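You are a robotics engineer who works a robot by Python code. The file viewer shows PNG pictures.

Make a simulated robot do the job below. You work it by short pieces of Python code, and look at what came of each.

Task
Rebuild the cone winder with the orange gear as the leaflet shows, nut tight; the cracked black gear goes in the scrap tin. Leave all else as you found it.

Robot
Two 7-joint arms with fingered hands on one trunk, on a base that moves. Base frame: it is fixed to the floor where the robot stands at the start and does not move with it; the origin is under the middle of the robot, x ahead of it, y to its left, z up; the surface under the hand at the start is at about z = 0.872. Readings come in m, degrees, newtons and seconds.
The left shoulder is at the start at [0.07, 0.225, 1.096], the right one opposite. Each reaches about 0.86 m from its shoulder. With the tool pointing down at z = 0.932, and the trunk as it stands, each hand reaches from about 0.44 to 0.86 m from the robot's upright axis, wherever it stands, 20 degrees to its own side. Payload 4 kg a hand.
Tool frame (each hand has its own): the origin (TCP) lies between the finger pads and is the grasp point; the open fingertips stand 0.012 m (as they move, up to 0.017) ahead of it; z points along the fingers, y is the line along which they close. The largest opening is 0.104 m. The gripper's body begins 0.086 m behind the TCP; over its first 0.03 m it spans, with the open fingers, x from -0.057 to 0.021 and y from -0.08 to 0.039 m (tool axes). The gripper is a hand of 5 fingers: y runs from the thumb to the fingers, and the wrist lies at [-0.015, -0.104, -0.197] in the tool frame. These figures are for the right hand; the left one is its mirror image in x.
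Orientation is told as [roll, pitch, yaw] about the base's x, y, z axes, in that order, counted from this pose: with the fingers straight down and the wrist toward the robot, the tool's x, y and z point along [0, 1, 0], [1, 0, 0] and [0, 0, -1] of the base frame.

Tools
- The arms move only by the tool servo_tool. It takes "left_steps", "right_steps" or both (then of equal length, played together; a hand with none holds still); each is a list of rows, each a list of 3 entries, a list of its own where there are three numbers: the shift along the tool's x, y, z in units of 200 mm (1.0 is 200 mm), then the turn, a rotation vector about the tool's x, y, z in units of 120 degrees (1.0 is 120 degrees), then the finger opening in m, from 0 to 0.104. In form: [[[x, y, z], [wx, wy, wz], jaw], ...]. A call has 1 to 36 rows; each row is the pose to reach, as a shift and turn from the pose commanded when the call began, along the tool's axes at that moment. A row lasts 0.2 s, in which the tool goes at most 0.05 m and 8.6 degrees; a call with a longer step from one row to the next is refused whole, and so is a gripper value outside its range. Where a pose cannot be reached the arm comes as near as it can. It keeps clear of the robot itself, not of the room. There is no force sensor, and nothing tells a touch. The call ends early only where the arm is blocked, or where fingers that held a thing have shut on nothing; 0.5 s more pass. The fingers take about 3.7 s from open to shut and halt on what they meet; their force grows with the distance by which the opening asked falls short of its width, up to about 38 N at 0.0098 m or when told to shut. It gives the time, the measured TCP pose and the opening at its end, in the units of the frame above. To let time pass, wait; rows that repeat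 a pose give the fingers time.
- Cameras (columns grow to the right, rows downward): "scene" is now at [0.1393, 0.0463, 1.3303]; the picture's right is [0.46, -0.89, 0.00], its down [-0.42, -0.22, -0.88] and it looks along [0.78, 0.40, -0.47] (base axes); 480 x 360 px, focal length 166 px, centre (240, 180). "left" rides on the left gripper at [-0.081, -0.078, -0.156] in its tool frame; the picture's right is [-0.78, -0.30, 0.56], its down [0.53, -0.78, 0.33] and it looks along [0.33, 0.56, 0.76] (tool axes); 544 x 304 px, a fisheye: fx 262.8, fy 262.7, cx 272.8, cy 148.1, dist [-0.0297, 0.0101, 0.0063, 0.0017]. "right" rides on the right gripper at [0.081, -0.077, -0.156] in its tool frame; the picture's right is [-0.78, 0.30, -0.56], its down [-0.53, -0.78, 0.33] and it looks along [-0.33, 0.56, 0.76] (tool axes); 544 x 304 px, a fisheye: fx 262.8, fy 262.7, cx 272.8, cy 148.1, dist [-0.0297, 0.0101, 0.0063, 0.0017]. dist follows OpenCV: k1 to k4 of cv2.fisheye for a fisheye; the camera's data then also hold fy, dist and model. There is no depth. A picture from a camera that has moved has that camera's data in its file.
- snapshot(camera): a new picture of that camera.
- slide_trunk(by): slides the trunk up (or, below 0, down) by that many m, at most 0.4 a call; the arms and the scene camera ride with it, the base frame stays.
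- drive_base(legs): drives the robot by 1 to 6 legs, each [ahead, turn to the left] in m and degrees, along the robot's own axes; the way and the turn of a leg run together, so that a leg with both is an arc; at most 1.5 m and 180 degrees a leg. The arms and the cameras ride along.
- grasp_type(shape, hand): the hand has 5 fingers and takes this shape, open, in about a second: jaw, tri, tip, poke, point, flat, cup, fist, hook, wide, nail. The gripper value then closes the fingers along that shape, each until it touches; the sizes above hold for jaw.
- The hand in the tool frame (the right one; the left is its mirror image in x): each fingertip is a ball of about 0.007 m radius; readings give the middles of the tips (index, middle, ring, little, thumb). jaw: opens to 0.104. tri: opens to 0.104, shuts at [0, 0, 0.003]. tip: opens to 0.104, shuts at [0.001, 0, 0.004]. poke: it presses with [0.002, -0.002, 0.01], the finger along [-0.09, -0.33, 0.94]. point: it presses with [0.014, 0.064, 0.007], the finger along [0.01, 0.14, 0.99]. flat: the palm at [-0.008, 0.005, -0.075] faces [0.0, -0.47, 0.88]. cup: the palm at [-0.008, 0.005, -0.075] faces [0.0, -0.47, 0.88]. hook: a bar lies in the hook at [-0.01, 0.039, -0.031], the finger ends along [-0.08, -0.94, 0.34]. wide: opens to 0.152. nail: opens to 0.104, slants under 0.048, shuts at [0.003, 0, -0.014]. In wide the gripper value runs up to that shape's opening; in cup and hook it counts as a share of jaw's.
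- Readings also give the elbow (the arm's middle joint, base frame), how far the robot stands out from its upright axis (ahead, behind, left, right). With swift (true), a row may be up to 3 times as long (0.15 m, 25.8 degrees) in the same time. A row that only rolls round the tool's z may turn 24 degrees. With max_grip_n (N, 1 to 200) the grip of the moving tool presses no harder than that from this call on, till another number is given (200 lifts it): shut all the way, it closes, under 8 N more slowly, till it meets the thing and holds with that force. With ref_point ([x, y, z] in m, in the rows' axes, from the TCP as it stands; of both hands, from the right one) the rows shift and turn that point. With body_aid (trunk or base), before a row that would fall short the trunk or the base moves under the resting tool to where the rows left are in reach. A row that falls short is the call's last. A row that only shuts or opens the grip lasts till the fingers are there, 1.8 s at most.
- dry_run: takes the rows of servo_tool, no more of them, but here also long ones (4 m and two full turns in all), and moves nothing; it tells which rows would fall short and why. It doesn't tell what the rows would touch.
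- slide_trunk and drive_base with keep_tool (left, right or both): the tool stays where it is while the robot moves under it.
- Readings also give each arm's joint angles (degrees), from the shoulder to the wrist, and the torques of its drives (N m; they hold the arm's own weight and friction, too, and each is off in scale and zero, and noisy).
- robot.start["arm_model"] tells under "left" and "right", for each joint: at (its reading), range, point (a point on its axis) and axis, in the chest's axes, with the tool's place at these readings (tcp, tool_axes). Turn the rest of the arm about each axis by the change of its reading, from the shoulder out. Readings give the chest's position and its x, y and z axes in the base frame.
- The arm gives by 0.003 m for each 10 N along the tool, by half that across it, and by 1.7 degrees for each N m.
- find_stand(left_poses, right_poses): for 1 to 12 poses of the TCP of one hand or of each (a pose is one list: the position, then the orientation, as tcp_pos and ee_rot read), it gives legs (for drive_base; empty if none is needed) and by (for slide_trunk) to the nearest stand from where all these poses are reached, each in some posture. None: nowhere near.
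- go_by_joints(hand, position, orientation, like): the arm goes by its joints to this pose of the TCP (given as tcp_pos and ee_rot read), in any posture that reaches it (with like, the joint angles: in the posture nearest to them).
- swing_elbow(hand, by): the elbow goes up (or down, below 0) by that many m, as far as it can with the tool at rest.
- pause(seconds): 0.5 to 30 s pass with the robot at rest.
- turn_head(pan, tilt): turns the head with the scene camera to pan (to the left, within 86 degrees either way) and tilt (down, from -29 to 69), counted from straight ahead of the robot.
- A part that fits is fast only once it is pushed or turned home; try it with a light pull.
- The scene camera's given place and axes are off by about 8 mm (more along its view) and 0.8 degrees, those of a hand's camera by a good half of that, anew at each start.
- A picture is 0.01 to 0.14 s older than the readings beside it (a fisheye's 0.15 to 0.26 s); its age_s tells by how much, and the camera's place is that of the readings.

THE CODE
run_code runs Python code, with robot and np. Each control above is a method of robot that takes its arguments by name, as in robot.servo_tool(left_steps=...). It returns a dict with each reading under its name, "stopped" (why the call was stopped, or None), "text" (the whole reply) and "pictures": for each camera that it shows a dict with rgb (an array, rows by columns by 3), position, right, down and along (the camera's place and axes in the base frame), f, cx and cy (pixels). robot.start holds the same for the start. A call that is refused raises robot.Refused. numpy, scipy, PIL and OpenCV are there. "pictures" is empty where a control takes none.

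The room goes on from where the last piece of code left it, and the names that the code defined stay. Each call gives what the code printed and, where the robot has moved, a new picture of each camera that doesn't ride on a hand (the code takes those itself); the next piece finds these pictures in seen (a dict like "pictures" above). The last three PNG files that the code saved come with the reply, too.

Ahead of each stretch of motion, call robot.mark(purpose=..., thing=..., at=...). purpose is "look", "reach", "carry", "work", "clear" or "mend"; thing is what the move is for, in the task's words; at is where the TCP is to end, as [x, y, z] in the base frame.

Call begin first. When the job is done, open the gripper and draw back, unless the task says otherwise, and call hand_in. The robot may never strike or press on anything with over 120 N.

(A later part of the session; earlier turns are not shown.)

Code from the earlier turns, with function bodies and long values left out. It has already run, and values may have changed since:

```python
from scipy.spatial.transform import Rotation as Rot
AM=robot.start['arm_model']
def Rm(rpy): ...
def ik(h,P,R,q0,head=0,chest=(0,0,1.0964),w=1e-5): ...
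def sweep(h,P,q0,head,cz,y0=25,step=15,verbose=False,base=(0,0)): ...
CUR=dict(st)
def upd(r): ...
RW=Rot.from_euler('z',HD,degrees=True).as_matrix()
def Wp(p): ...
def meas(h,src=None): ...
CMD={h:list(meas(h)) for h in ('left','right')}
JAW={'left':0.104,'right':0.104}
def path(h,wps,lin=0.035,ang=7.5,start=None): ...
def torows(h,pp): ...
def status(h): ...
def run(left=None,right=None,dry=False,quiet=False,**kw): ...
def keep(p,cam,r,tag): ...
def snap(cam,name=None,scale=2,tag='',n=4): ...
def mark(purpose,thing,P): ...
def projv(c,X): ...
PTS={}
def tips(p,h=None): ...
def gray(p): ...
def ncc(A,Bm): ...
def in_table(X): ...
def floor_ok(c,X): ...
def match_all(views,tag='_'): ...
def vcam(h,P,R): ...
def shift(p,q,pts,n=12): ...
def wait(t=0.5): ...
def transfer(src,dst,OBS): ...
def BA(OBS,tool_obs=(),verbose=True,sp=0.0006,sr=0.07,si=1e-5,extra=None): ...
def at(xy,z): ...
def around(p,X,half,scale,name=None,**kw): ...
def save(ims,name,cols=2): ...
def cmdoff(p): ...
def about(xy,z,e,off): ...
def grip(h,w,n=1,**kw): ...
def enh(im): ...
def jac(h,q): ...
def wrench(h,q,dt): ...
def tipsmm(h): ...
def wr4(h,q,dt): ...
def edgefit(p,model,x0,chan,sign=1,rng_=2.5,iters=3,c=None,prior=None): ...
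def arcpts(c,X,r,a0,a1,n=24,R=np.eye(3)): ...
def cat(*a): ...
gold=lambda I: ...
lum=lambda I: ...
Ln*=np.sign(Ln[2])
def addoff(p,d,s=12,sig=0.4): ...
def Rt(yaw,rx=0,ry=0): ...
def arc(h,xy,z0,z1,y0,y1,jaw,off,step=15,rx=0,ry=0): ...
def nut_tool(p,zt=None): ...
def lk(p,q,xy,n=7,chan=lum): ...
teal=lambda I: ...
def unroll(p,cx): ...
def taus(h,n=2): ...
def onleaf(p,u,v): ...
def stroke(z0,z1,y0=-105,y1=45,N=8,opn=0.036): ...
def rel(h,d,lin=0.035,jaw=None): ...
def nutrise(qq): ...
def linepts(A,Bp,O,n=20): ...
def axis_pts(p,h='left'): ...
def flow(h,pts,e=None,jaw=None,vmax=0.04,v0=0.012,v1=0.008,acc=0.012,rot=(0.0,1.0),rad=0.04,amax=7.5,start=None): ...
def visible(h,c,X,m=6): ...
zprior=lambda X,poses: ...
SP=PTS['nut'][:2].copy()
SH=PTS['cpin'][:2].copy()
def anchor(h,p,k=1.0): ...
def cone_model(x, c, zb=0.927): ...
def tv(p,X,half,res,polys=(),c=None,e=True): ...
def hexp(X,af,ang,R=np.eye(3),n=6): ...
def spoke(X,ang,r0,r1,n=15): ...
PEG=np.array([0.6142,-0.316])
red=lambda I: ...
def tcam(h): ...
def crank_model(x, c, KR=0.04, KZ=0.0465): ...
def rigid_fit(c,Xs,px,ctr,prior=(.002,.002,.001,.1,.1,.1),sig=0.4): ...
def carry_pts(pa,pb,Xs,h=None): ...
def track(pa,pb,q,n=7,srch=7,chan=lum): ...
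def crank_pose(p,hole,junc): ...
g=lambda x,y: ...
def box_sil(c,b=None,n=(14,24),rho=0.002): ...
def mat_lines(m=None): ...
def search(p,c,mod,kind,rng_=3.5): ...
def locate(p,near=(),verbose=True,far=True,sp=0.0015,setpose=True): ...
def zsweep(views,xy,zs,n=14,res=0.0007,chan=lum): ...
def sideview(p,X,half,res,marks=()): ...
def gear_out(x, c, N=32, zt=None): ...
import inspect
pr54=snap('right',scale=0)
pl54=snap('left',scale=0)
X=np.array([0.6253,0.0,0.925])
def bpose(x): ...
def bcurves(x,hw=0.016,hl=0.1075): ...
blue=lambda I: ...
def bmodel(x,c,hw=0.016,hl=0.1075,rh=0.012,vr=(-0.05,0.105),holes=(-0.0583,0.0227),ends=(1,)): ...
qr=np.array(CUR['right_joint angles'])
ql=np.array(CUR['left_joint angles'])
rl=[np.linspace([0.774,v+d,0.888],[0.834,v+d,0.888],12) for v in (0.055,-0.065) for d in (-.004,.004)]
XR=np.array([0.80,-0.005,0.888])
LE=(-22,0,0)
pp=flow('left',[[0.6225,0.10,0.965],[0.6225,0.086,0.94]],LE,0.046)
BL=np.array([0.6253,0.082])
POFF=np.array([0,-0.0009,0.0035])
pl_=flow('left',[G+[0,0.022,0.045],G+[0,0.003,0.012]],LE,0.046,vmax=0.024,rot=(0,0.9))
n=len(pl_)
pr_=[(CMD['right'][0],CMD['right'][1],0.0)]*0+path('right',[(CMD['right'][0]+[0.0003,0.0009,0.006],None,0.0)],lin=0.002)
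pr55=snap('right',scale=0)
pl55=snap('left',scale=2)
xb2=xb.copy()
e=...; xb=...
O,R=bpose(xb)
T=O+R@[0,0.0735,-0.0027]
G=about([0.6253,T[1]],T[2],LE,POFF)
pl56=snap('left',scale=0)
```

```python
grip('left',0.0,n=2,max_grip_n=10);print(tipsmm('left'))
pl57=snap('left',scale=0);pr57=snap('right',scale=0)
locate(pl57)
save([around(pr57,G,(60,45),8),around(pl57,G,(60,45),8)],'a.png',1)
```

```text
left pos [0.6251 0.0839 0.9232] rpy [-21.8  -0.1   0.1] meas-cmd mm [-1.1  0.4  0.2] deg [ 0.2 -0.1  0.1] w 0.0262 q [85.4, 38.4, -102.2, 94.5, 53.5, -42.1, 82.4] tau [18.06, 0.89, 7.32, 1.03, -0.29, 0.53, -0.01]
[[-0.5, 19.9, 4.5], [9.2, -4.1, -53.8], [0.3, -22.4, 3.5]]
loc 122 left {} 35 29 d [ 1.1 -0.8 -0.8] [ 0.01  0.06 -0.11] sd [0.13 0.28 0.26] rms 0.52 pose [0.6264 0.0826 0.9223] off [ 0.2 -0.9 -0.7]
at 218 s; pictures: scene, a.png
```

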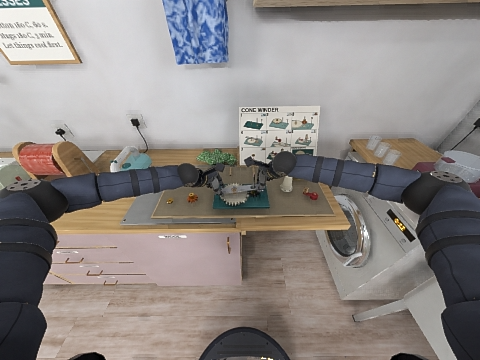

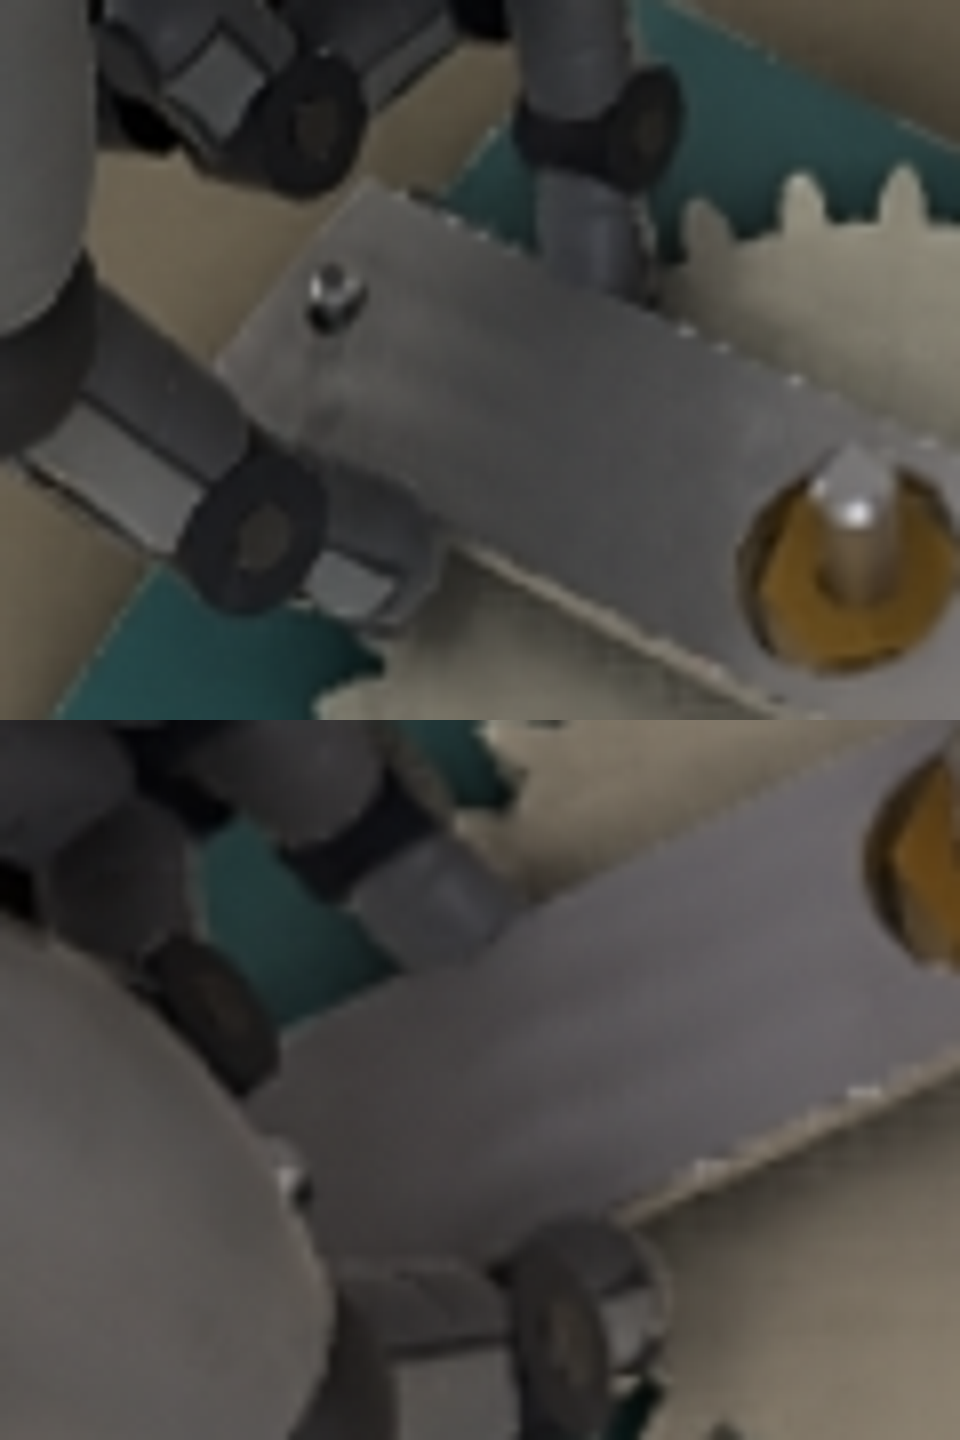

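```python
mark('carry','bridge',[0.797,0.073,0.894])
a=path('left',[(CMD['left'][0]+[-0.0005,0.0005,0.010],None,0.0,0.004),(CMD['left'][0]+[-0.0005,0.0005,0.040],None,0.0,0.008)])
P0=CMD['right'][0];zz=[(p[0][2]-CMD['left'][0][2])/0.040 for p in a]
b=[(P0+np.array([0,-0.0012,0.0175])*f,CMD['right'][1],0.0) for f in zz]
run(left=a,right=b,max_grip_n=10)
wait(0.5)
pr58=snap('right',scale=0);locate(pr58);pl58=snap('left',scale=0);locate(pl58)
print(tipsmm('left'),tipsmm('right'))
xb2=np.array([0,0,0.0435,0,0.02,0,0.0165,0.0117])
xb,e=edgefit([pr58,pl58],lambda x,c:bmodel(x,c,vr=(-0.04,0.055)),xb2,blue,sign=0,prior=[.003,.003,.003,.05,.05,.05,.001,.001]);print(xb[:3]*1000,np.degrees(xb[3:6]),xb[6:],e)
X=np.array([0.6253,0.005,0.96])
save([around(pr58,X,(140,90),4,curves=bcurves(xb)),around(pl58,X,(140,90),4,curves=bcurves(xb))],'a.png',1)
```

```text
left pos [0.6247 0.0836 0.9614] rpy [-21.6  -0.1   0.1] meas-cmd mm [-1.  -0.4 -1.6] deg [ 0.4 -0.1  0.1] w 0.0255 q [89.2, 39.3, -101.2, 96.3, 58.1, -45.0, 80.2] tau [19.83, -0.39, 8.79, 0.8, -0.24, 1.06, 0.06]
right pos [ 0.6261 -0.0705  0.9624] rpy [12.   0.1 -0.2] meas-cmd mm [-0.9  2.  -0.3] deg [ 0.   0.1 -0.2] w 0.0276 q [85.3, 32.5, -93.4, 94.0, -125.8, 59.6, -104.2] tau [18.68, -1.87, 9.64, 0.47, -0.6, -0.63, 0.0]
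loc 124 right {'leaf': 33} 41 23 d [ 0.2 -0.4 -0.1] [ 0.01  0.   -0.11] sd [0.12 0.24 0.24] rms 0.46 pose [ 0.626  -0.0711  0.9627] off [-0.9  1.4 -0. ]
loc 125 left {'leaf': 4} 38 26 d [ 0.9 -0.4 -0.2] [-0.01  0.02 -0.03] sd [0.14 0.26 0.32] rms 0.35 pose [0.6259 0.0835 0.9616] off [ 0.2 -0.5 -1.3]
[[-0.4, 19.0, 3.1], [8.8, -2.3, -58.8], [0.3, -22.4, 3.5]] [[0.2, 18.4, 3.7], [-9.1, -3.0, -57.7], [-0.6, -21.7, 2.6]]
[-0.7552  1.6323 42.1965] [-0.1781  1.37    0.1314] [0.0166 0.0117] 0.5906906770873438
at 220 s; pictures: scene, a.png
```

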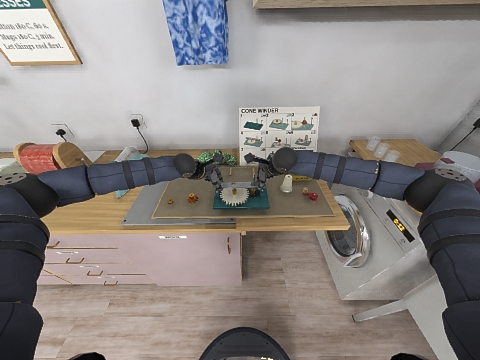

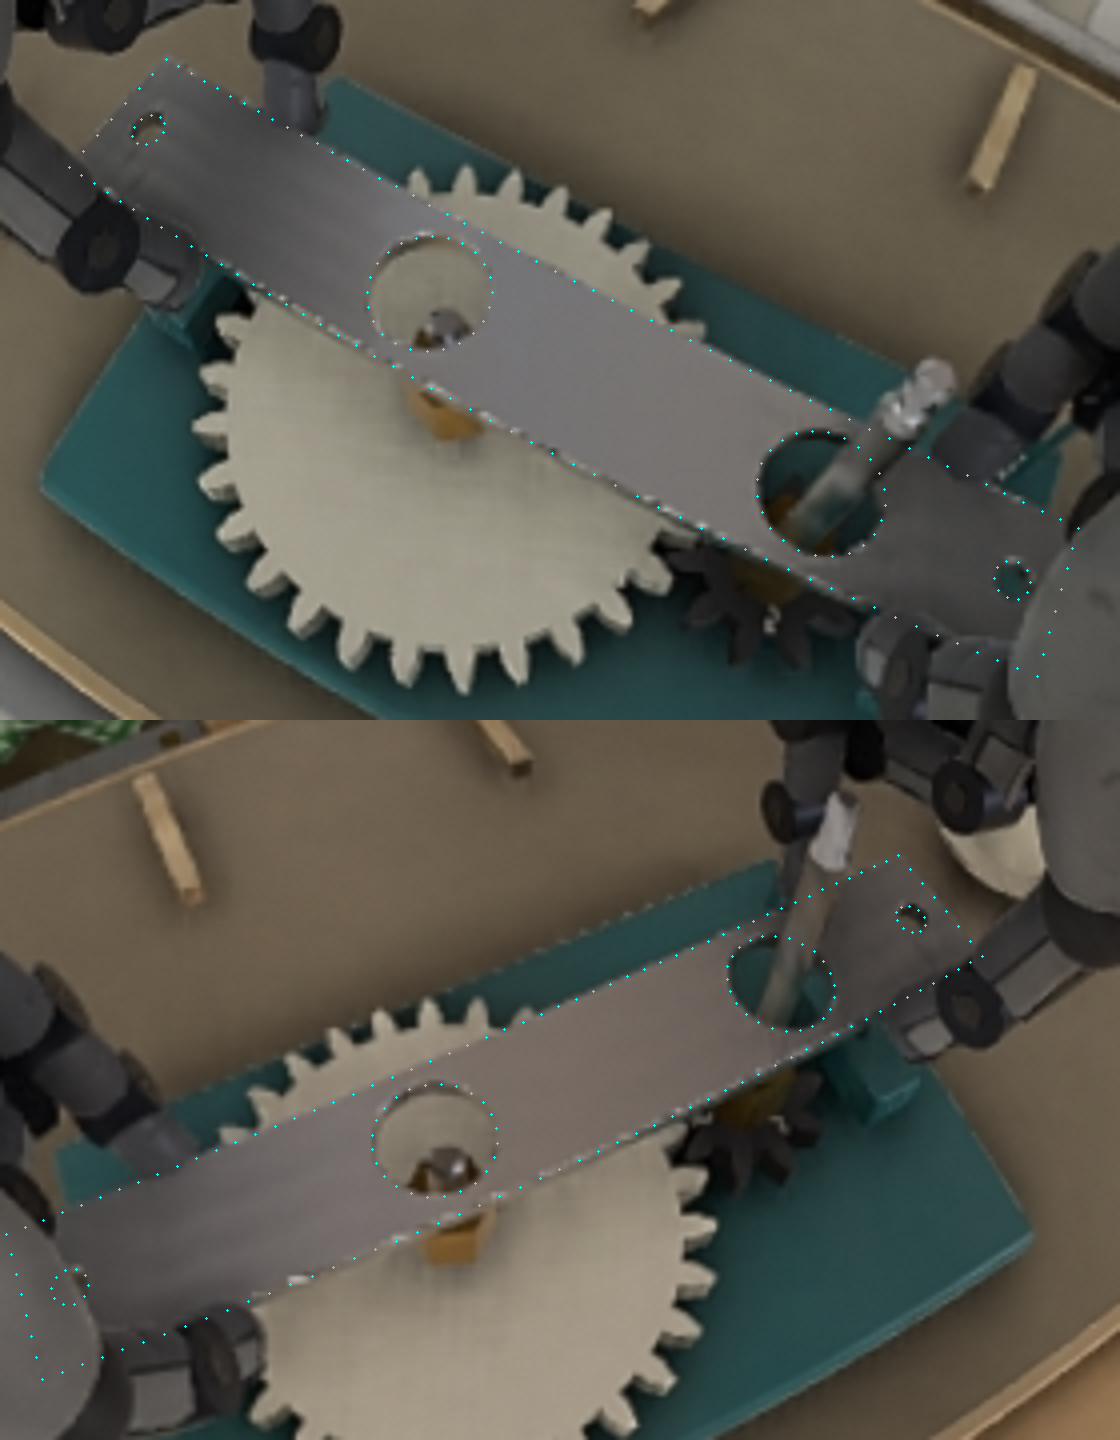

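```python
def both(pts,**kw):
    """same shifts for both hands"""
    a=flow('left',[CMD['left'][0]+np.array(d) for d in pts],**kw)
    return a,[(CMD['right'][0]+p[0]-CMD['left'][0],CMD['right'][1],JAW['right']) for p in a]
a,b=both([[0.0005,-0.0015,0.073]],vmax=0.02,v1=0.01,acc=0.008);print(len(a))
run(left=a,right=b,max_grip_n=10)
wait(0.5)
pr59=snap('right',scale=2);locate(pr59);pl59=snap('left',scale=2);locate(pl59)
print(tipsmm('left'),tipsmm('right'))
print({k:v for k,v in CUR.items() if k not in('pictures','text')})
print(Ln,[(k,v) for k,v in PTS.items() if 'leaf' in k][:4])
```

```text
5
left pos [0.6243 0.0831 1.0382] rpy [-21.6  -0.1   0.1] meas-cmd mm [-1.9  0.6  2.2] deg [ 0.4 -0.1  0.1] w 0.025 q [97.8, 40.1, -99.0, 98.0, 68.4, -50.8, 75.7] tau [18.7, -0.33, 8.81, -1.18, -0.36, 0.81, -0.05]
right pos [ 0.626  -0.0733  1.0397] rpy [12.   0.1 -0.1] meas-cmd mm [-1.5  0.7  4. ] deg [ 0.   0.1 -0.1] w 0.028 q [92.6, 33.1, -89.5, 94.6, -117.0, 65.7, -108.8] tau [18.49, -0.41, 8.81, -0.3, -0.68, -0.52, 0.01]
loc 126 right {'leaf': 32} 29 28 d [ 0.3 -0.4 -0.1] [0.07 0.04 0.01] sd [0.2  0.26 0.29] rms 0.3 pose [ 0.6268 -0.0741  1.0386] off [-0.7 -0.1  2.9]
loc 127 left {'leaf': 15} 36 33 d [0.6 0.2 0.5] [-0.03 -0.03 -0.03] sd [0.22 0.27 0.4 ] rms 0.4 pose [0.6238 0.0822 1.0366] off [-2.4 -0.3  0.7]
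[[-0.4, 19.0, 3.1], [8.8, -2.3, -58.8], [-0.4, -22.2, 2.2]] [[0.2, 18.4, 3.7], [-9.1, -3.0, -57.7], [-0.6, -21.7, 2.6]]
{'stopped': None, 'clock': 222.2, 'left_tcp_pos': [0.5305, 0.3368, 1.0366], 'left_ee_rot': [-21.6, -0.1, 25.1], 'left_width': 0.025, 'left_shape': 'tip', 'left_fingertips': [[-0.0004, 0.019, 0.0031], [0.0088, -0.0023, -0.0588], [0.0245, -0.005, -0.065], [0.0374, -0.0065, -0.0709], [-0.0004, -0.0222, 0.0022]], 'left_joint angles': [97.7, 40.1, -99.0, 98.1, 68.2, -50.8, 75.9], 'left_joint torques': [18.67, 0.19, 8.53, -0.92, -0.42, 0.79, -0.03], 'left_elbow': [0.1269, 0.5259, 1.2385], 'right_tcp_pos': [0.5984, 0.1979, 1.0395], 'right_ee_rot': [12.0, 0.0, 24.9], 'right_width': 0.028, 'right_shape': 'tip', 'right_fingertips': [[0.0002, 0.0184, 0.0037], [-0.0091, -0.003, -0.0577], [-0.0248, -0.0039, -0.0657], [-0.0364, -0.005, -0.071], [-0.0006, -0.0217, 0.0026]], 'right_joint angles': [92.6, 33.1, -89.5, 94.6, -117.0, 65.7, -108.8], 'right_joint torques': [18.67, 0.05, 9.64, -0.91, -0.76, -0.41, -0.07], 'right_elbow': [0.4848, -0.2077, 1.221], 'trunk travel left (down, up)': [-0.701, 0.239], 'robot x, y, heading': [0.0008, 0.0028, 24.7], 'stands out': [0.673, 0.27, 0.494, 0.454], 'chest position': [0.0008, -0.0006, 1.2062], 'chest axes': [[0.9095, 0.4157, -0.0005], [-0.4157, 0.9095, -0.0001], [0.0004, 0.0003, 1.0]], 'head pan, tilt': [0.0, 42.1], 'arm_model': {'left': {'at': [0.6, 71.94, 45.62, 127.0, 82.88, -104.81, 24.12], 'range': [[-66.0, 170.0], [-23.0, 147.0], [-147.0, 147.0], [2.0, 144.0], [-164.0, 164.0], [-115.0, 115.0], [-172.0, 172.0]], 'point': [[0.0698, 0.1548, 0.0001], [0.0698, 0.2248, 0.0001], [0.0702, 0.3189, -0.0306], [0.0848, 0.543, -0.0884], [0.1478, 0.5216, -0.0121], [0.2639, 0.4383, 0.1428], [0.297, 0.4383, 0.0989]], 'axis': [[0.0, -1.0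, -0.0002], [0.9999, 0.0, 0.0106], [-0.0033, -0.9508, 0.3099], [0.7218, -0.2167, -0.6573], [-0.5508, 0.3953, -0.7351], [-0.3264, -0.9126, -0.2462], [-0.6019, -0.0001, 0.7985]], 'slides': [False, False, False, False, False, False, False], 'tcp': [0.3684, 0.4233, -0.0544], 'tool_axes': [[0.0001, 1.0, 0.0002], [1.0, -0.0001, 0.0002], [0.0002, 0.0002, -1.0]]}, 'right': {'at': [103.73, 9.6, -70.46, 89.08, -113.88, 103.82, -107.43], 'range': [[-66.0, 170.0], [-23.0, 147.0], [-147.0, 147.0], [2.0, 144.0], [-164.0, 164.0], [-115.0, 115.0], [-172.0, 172.0]], 'point': [[0.0698, -0.1552, 0.0], [0.0698, -0.2252, 0.0], [0.1647, -0.2417, 0.0232], [0.3874, -0.2617, 0.0846], [0.4153, -0.1734, 0.1254], [0.4339, 0.0219, 0.2026], [0.467, 0.0219, 0.1587]], 'axis': [[0.0, -1.0, -0.0002], [0.2376, 0.0002, -0.9714], [0.9578, -0.1668, 0.2342], [-0.278, -0.33, 0.9021], [0.0885, 0.9264, 0.3661], [-0.762, 0.2997, -0.574], [0.6017, 0.0003, -0.7987]], 'slides': [False, False, False, False, False, False, False], 'tcp': [0.5384, 0.0369, 0.0054], 'tool_axes': [[-0.0001, 1.0, 0.0004], [1.0, 0.0001, -0.0001], [-0.0001, 0.0004, -1.0]]}}, 'taken': '', "right joints allow a turn about the tool's z of": [120.0, -40.0], "left joints allow a turn about the tool's z of": [140.0, -130.0]}
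[-0.8655  0.0046  0.5009] [('_leaf0', array([ 0.9345, -0.2113,  0.9933])), ('_leaf1', array([ 0.9748, -0.1138,  1.0621])), ('_leaf2', array([ 0.9722, -0.0212,  1.0569])), ('_leaf3', array([ 0.9536, -0.2713,  1.0266]))]
at 222 s; pictures: scene, right.png, left.png
```

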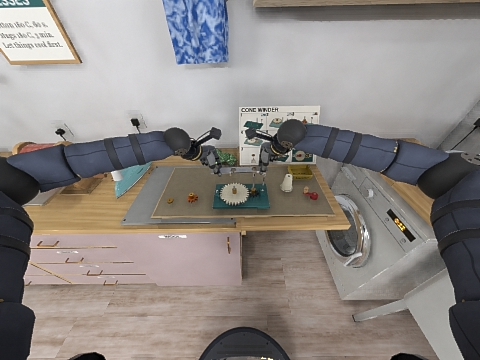

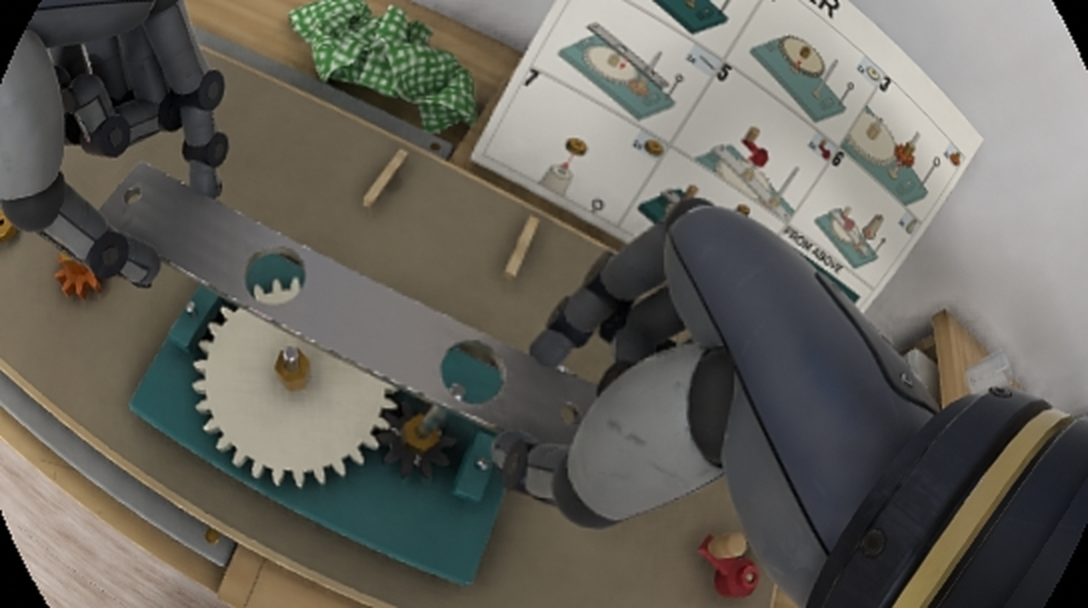

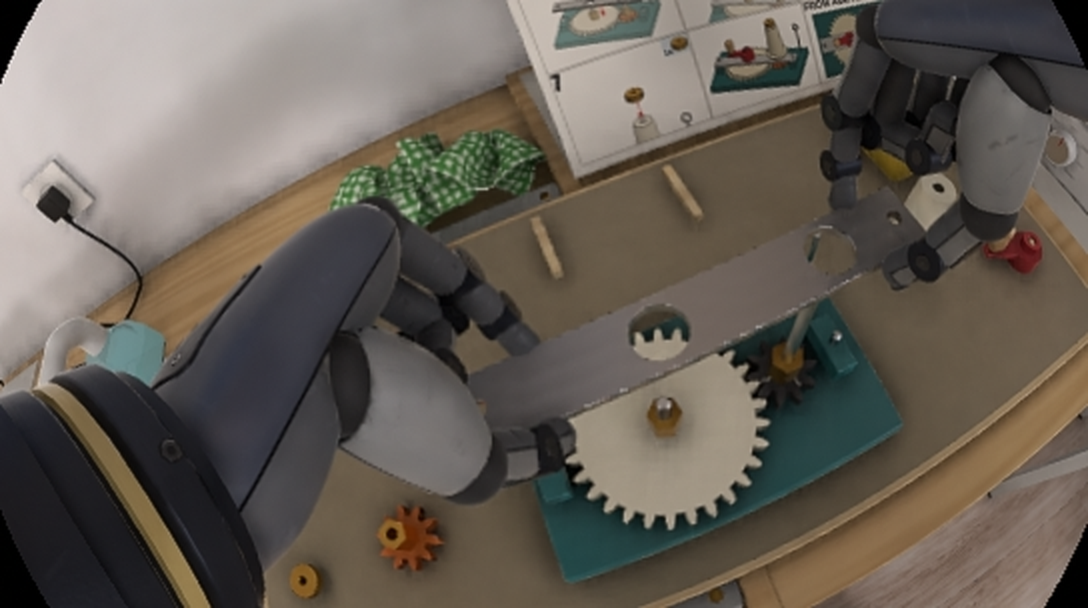

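```python
qr=np.array(CUR['right_joint angles']);ql=np.array(CUR['left_joint angles'])
for bx in (0,0.06):
    print(bx,'peg',sweep('right',[*PEG[:2],0.898],qr,0,1.206,y0=-10,step=10,base=(bx,0)),'cone',sweep('right',[0.669,-0.205,0.94],qr,0,1.206,y0=-10,step=10,base=(bx,0)),'SP hi',sweep('right',[*SP,1.08],qr,0,1.206,y0=-10,step=10,base=(bx,0)),'SH',sweep('right',[*SH,0.935],qr,0,1.206,y0=-10,step=10,base=(bx,0)),'L SP',sweep('left',[*SP,1.015],ql,0,1.206,y0=-10,step=10,base=(bx,0)),'L nut',sweep('left',[0.602,0.31,0.894],ql,0,1.206,y0=-10,step=10,base=(bx,0)))
def railm(x,c):
    L=[]
    for v in x[:2]:
        for s in (-1,1): L.append(linepts([0.779,v+s*x[3],x[2]],[0.826,v+s*x[3],x[2]],[0,s,0],14))
    return cat(*L)
xr,e=edgefit([pr59,pl59,pr58,pl58,pl54,pr54],railm,[0.055,-0.065,0.8895,0.004],lum,sign=1);print(xr,e)
XG=np.array([0.6253,-0.02,0.9105])
save([tv(pr59,XG,0.06,0.0002),tv(pl59,XG,0.06,0.0002)],'a.png',2)
a,b=both([[0.10,-0.006,0],[0.172,-0.009,-0.07],[0.172,-0.009,-0.14]])
run(left=a,right=b,dry=True);
```

```text
0 peg [-150, 20] cone [-110, 20] SP hi [-100, 40] SH [-70, 50] L SP [-110, 70] L nut [-130, 160]
0.06 peg [-220, 20] cone [-160, 30] SP hi [-120, 50] SH [-100, 50] L SP [-150, 90] L nut [-190, 130]
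[ 0.0556 -0.0642  0.891   0.004 ] 0.18005438391066192
9 rows every row is in reach
left fingertips at the last pose, as now bent (base frame): [[0.708, 0.409, 0.891], [0.676, 0.429, 0.946], [0.666, 0.443, 0.946], [0.659, 0.455, 0.947], [0.671, 0.391, 0.893]]
right fingertips at the last pose, as now bent (base frame): [[0.774, 0.271, 0.894], [0.764, 0.242, 0.953], [0.77, 0.226, 0.957], [0.774, 0.214, 0.959], [0.738, 0.252, 0.895]]
at 222 s; pictures: scene, a.png
```

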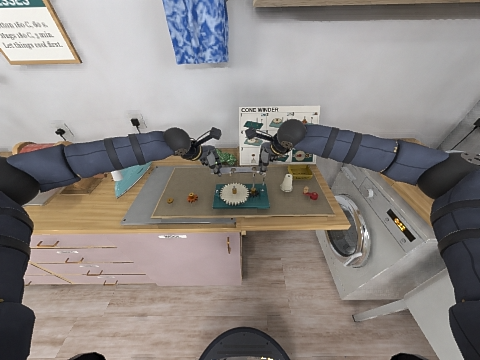

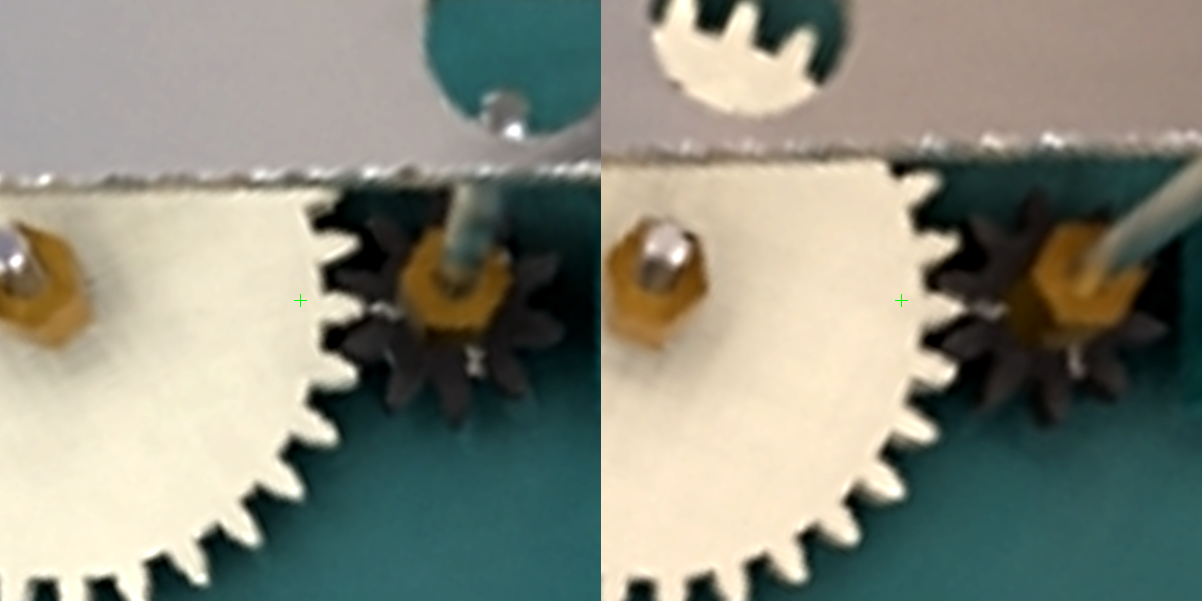

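```python
c0=np.mean([Wp(q['chest position']) for q in (pr59,pl59)],0) if 'chest position' in pr59 else Wp(CUR['chest position'])
A0=RW.T@np.array(CUR['chest axes']).T
r=upd(robot.drive_base(legs=[[0.06,0]]));print(r['stopped'],CUR['robot x, y, heading'],Wp(CUR['chest position']),c0)
wait(0.5)
A1=RW.T@np.array(CUR['chest axes']).T;dy=Rot.from_matrix(A1@A0.T).as_rotvec();print(np.degrees(dy))
Rz=Rot.from_rotvec([0,0,dy[2]]).as_matrix();c1=Wp(CUR['chest position'])
for h in CMD: CMD[h]=[Rz@(CMD[h][0]-c0)+np.r_[c1[:2],c0[2]],Rz@CMD[h][1]]
status('left');status('right')
pr60=snap('right',scale=2);locate(pr60);pl60=snap('left',scale=2);locate(pl60)
print(tipsmm('left'),tipsmm('right'))
```

```text
None [0.0597, 0.0292, 24.5] [ 0.0682 -0.0006  1.2055] [ 0.0005 -0.0009  1.2062]
[ 0.0027  0.1192 -0.018 ]
left pos [0.6874 0.0824 1.0336] rpy [-21.7   0.1  -0.1] meas-cmd mm [-2.6 -1.7 -2.4] deg [ 0.3   0.1  -0.08] w 0.025 q [97.6, 40.1, -99.1, 97.9, 68.2, -50.7, 75.8] tau [19.07, -0.69, 8.27, -1.08, -0.3, 0.78, -0.05]
right pos [ 0.6898 -0.0747  1.0368] rpy [12.1  0.1 -0.1] meas-cmd mm [-1.5 -2.3  1.1] deg [ 0.1   0.1  -0.08] w 0.028 q [92.5, 33.1, -89.5, 94.5, -117.1, 65.6, -108.8] tau [19.25, -1.14, 9.51, -0.64, -0.62, -0.47, -0.13]
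loc 128 right {'leaf': 26} 32 19 d [-3.6  0.4  3.5] [ 0.01 -0.06 -0.06] sd [0.21 0.22 0.22] rms 0.51 pose [ 0.6864 -0.0745  1.0398] off [-4.9 -2.1  4.1]
loc 129 left {'leaf': 15} 34 26 d [-4.6 -0.7  4.8] [-0.01 -0.1  -0.03] sd [0.3  0.23 0.33] rms 0.63 pose [0.6832 0.082  1.0383] off [-6.8 -2.1  2.3]
[[-0.4, 19.0, 3.1], [8.8, -2.3, -58.8], [-0.4, -22.2, 2.2]] [[0.0, 18.7, 3.6], [-9.1, -3.0, -57.7], [-0.6, -21.7, 2.6]]
at 224 s; pictures: scene, right.png, left.png
```

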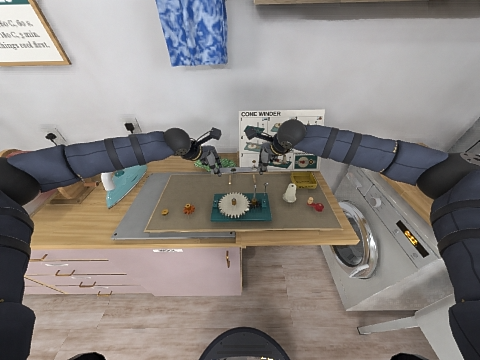

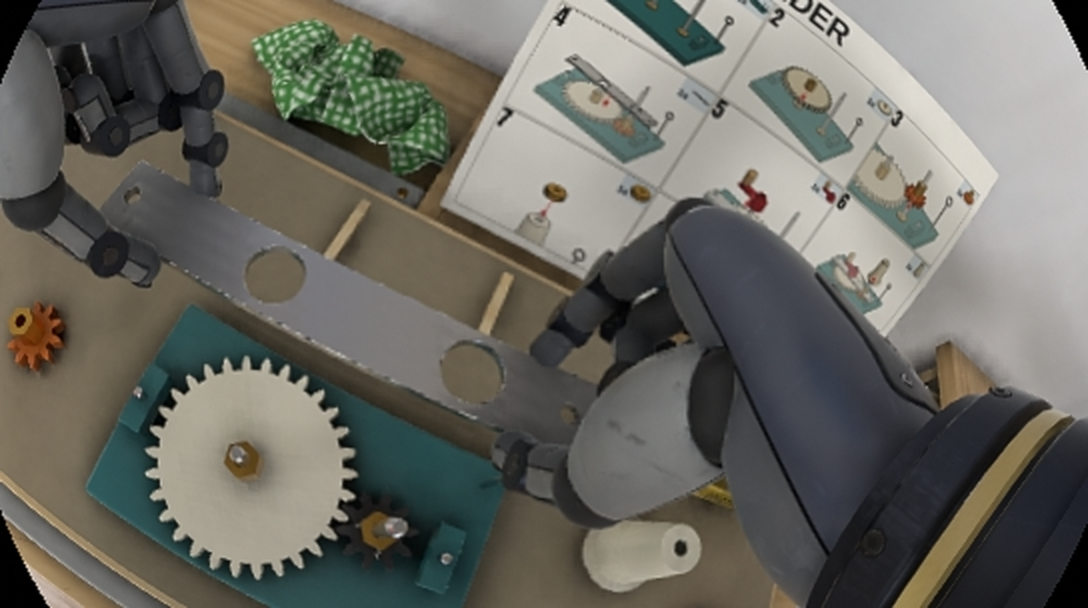

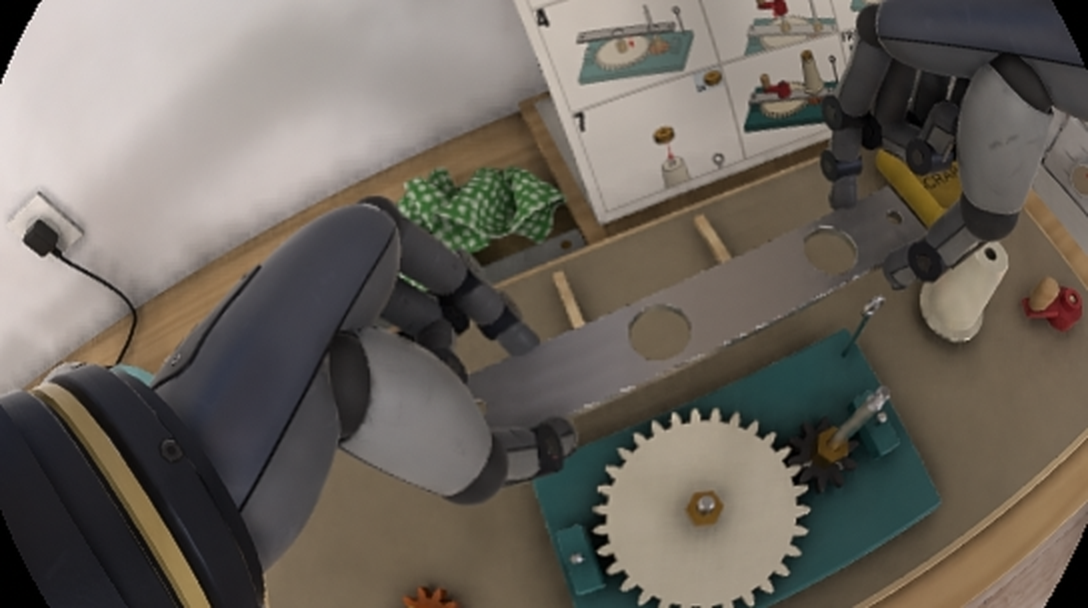

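```python
r=robot.snapshot(camera='right');print(r['clock'] if 'clock' in r else None,{k:r[k] for k in ('right_tcp_pos','left_tcp_pos','chest position','chest axes','robot x, y, heading') if k in r})
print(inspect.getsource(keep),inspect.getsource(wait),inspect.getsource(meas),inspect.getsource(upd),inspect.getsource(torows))
print(Wp(r['pictures']['right']['position']),Wp(pr60['position']),Wp(pr59['position']))
```

```text
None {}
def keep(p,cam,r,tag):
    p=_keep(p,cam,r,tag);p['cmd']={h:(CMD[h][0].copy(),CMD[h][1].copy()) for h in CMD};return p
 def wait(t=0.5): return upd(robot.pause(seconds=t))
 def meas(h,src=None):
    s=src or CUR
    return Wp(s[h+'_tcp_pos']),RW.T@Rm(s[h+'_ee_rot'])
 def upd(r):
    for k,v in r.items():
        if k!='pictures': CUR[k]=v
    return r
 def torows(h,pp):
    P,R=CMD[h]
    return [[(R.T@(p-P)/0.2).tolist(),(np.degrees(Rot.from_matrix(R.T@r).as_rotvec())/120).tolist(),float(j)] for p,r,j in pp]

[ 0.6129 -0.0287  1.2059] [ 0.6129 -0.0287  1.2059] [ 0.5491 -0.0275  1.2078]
at 224 s; pictures: none, as the robot has not moved
```

```python
for h in CMD: CMD[h][0]=CMD[h][0]+[-0.0035,-0.002,0]
a,b=both([[0.06,-0.004,-0.005],[0.112,-0.0078,-0.06],[0.112,-0.0078,-0.124]],vmax=0.028,acc=0.008,v0=0.008)
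# even out the small offsets between the hands on the way
b=[(p[0]+np.array([-0.001,0.001,-0.0015])*(i+1)/len(b),p[1],p[2]) for i,p in enumerate(b)]
print(len(a));run(left=a,right=b,max_grip_n=10)
wait(0.7)
pr61=snap('right',scale=2);locate(pr61);pl61=snap('left',scale=2);locate(pl61)
print(tipsmm('left'),tipsmm('right'),Wp(CUR['chest position']))
XG=np.array([0.6253,-0.0,0.9105])
save([tv(pr60,XG,0.1,0.0003),tv(pl60,XG,0.1,0.0003)],'a.png',2)
```

```text
9
left pos [0.7974 0.0746 0.9102] rpy [-21.7   0.   -0.1] meas-cmd mm [-1.1  0.3 -1.8] deg [ 0.3  -0.   -0.08] w 0.0256 q [81.9, 22.8, -97.8, 59.6, 75.6, -36.0, 53.2] tau [23.57, 1.38, 6.53, 0.14, -0.23, 0.88, 0.01]
right pos [ 0.7986 -0.082   0.9126] rpy [12.1  0.   0. ] meas-cmd mm [-0.2 -0.8  2.4] deg [ 0.1  -0.    0.02] w 0.0256 q [80.2, 18.6, -91.4, 57.4, -115.4, 46.8, -127.8] tau [22.28, 0.08, 7.18, 0.66, -0.5, -0.64, -0.02]
loc 130 right {'leaf': 20} 14 9 d [ 0.6  1.1 -0.3] [0.1  0.06 0.04] sd [0.1  0.19 0.17] rms 0.47 pose [ 0.7987 -0.0822  0.9109] off [-0.1 -1.   0.7]
loc 131 left {'leaf': 2} 18 8 d [ 0.4  0.5 -0.3] [ 0.01 -0.02  0.03] sd [0.17 0.3  0.3 ] rms 0.31 pose [0.7981 0.0751 0.9112] off [-0.4  0.8 -0.8]
[[-0.4, 19.0, 3.1], [8.8, -2.3, -58.8], [-0.3, -22.3, 3.1]] [[0.3, 19.5, 3.2], [-9.1, -3.0, -57.7], [-0.5, -21.2, 2.9]] [ 0.0614 -0.0001  1.2066]
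at 227 s; pictures: scene, right.png, left.png, a.png
```

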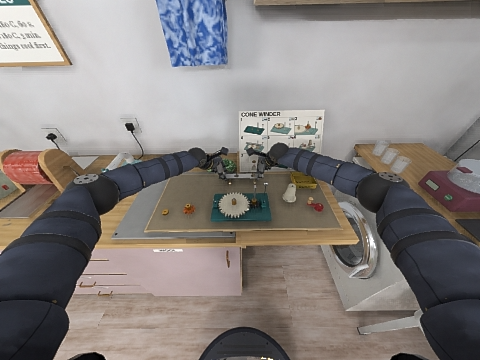

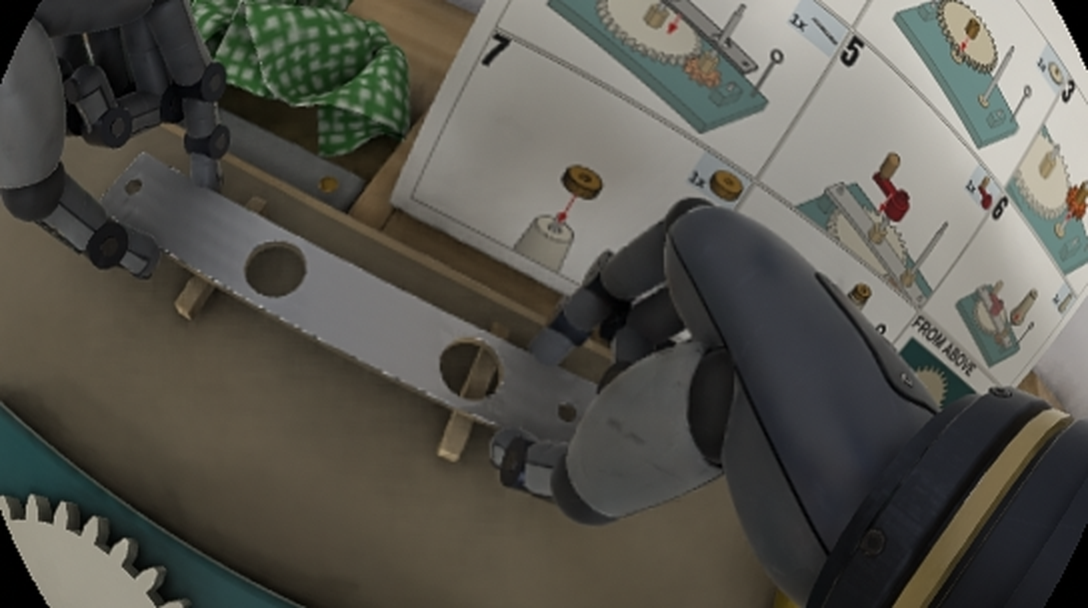

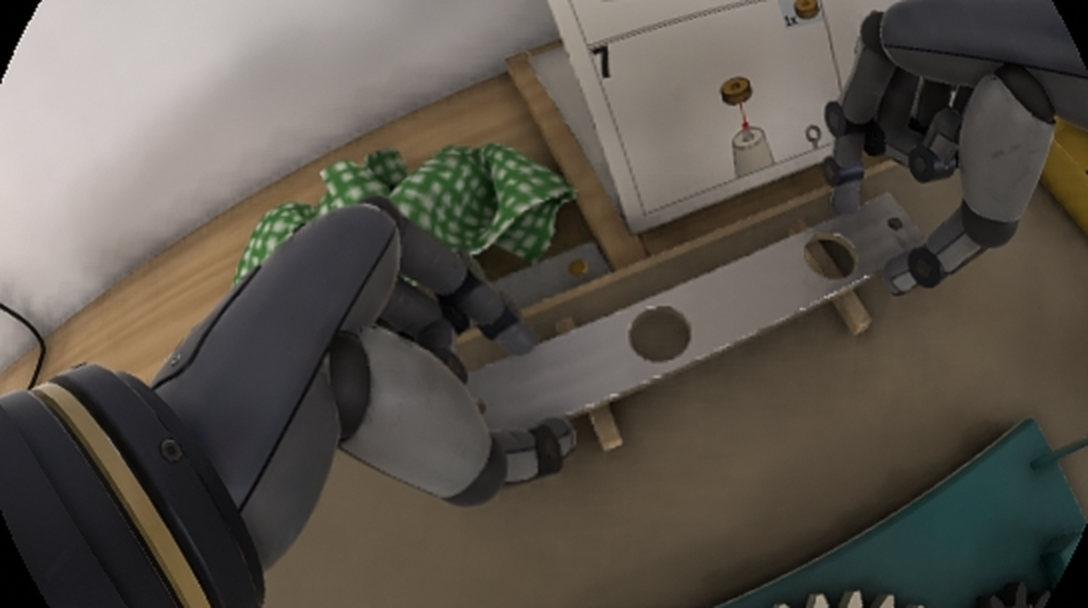

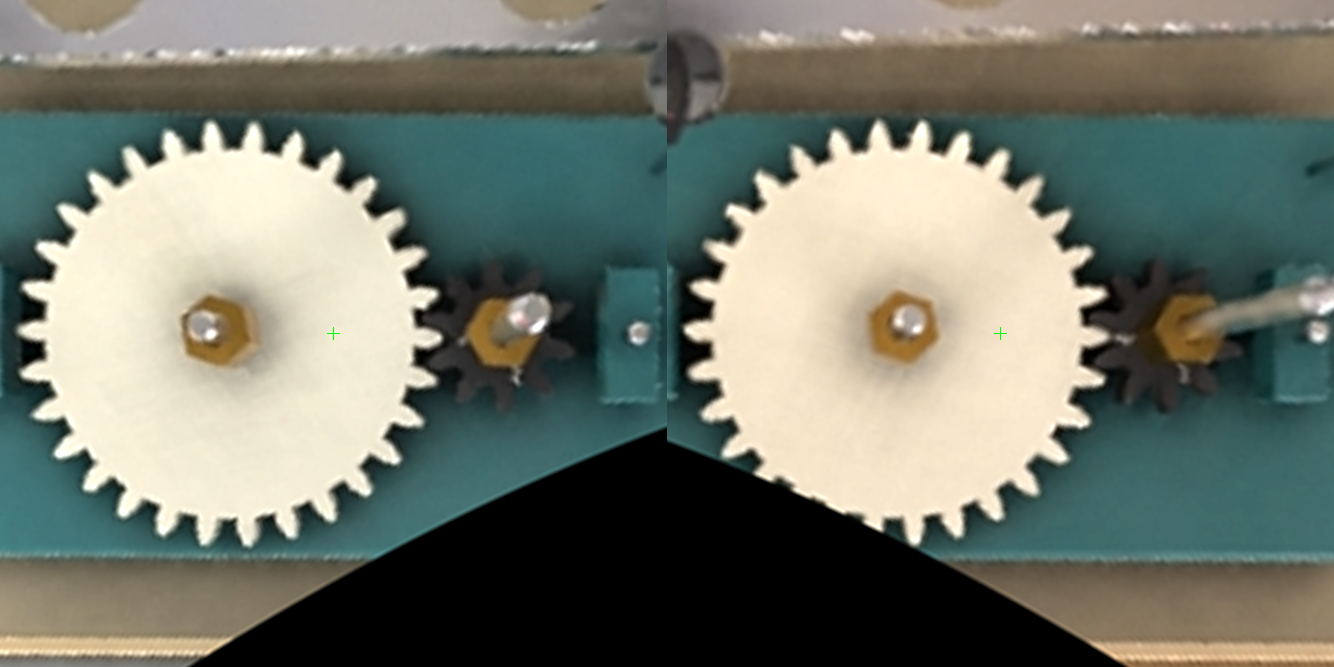

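```python
xb2=np.array([0.172,-0.0083,-0.0088,0,0.02,0,0.0165,0.0117])
xb,e=edgefit([pr61,pl61],lambda x,c:bmodel(x,c,vr=(-0.04,0.04)),xb2,blue,sign=0,prior=[.003,.003,.003,.05,.05,.05,.0003,.0003]);print(bpose(xb)[0],np.degrees(xb[3:6]),xb[6:],e)
O,R=bpose(xb)
dl=(O+R@[0,0.056,-0.004])[2]-0.891;dr=(O+R@[0,-0.064,-0.004])[2]-0.891;print(dl,dr)
assert 0.012<dl<0.017 and 0.012<dr<0.017
fs=[.35,.65,.87,1,1]
a=[(CMD['left'][0]+[0,0,-dl*f],CMD['left'][1],0.0) for f in fs];b=[(CMD['right'][0]+[0,0,-dr*f],CMD['right'][1],0.0) for f in fs]
run(left=a,right=b,max_grip_n=10)
pr62=snap('right',scale=0);locate(pr62);pl62=snap('left',scale=0);locate(pl62)
xb2=xb.copy();xb2[2]-=0.0145
xb,e=edgefit([pr62,pl62],lambda x,c:bmodel(x,c,vr=(-0.04,0.04)),xb2,blue,sign=0,prior=[.003,.003,.003,.05,.05,.05,.0003,.0003]);print(bpose(xb)[0],np.degrees(xb[3:6]),xb[6:],e)
X=bpose(xb)[0]
save([around(pr62,X,(140,90),4,curves=bcurves(xb)),around(pl62,X,(140,90),4,curves=bcurves(xb))],'a.png',1)
```

```text
[0.7974 0.0008 0.9097] [1.1088 1.1338 0.9098] [0.0162 0.0116] 0.30938401505517144
0.015784057143818475 0.013443415822655846
left pos [0.7962 0.0758 0.8957] rpy [-21.8  -0.2   0.1] meas-cmd mm [-2.3  1.5 -0.5] deg [ 0.2  -0.2   0.12] w 0.0257 q [81.7, 22.5, -100.1, 59.2, 75.9, -33.9, 54.0] tau [22.72, 1.35, 6.66, -0.58, -0.2, 0.73, -0.08]
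right pos [ 0.7987 -0.0826  0.899 ] rpy [12.   0.1  0. ] meas-cmd mm [-0.1 -1.4  2.3] deg [0.   0.1  0.02] w 0.0256 q [79.2, 18.1, -91.7, 56.3, -115.8, 45.6, -127.8] tau [21.99, 0.89, 7.27, 0.2, -0.55, -0.49, -0.1]
loc 132 right {'leaf': 19} 12 7 d [0.2 0.7 0.1] [ 0.01  0.02 -0.  ] sd [0.1  0.21 0.17] rms 0.35 pose [ 0.7993 -0.0813  0.8984] off [ 0.5 -0.2  1.7]
loc 133 left {'leaf': 1} 17 7 d [-0.  -0.7  0.3] [ 0.01 -0.01  0.03] sd [0.16 0.33 0.31] rms 0.26 pose [0.7962 0.0759 0.8965] off [-2.3  1.6  0.3]
[0.7965 0.0016 0.8966] [-0.2003  0.1476  1.556 ] [0.016  0.0116] 0.32483543898831674
at 228 s; pictures: scene, a.png
```

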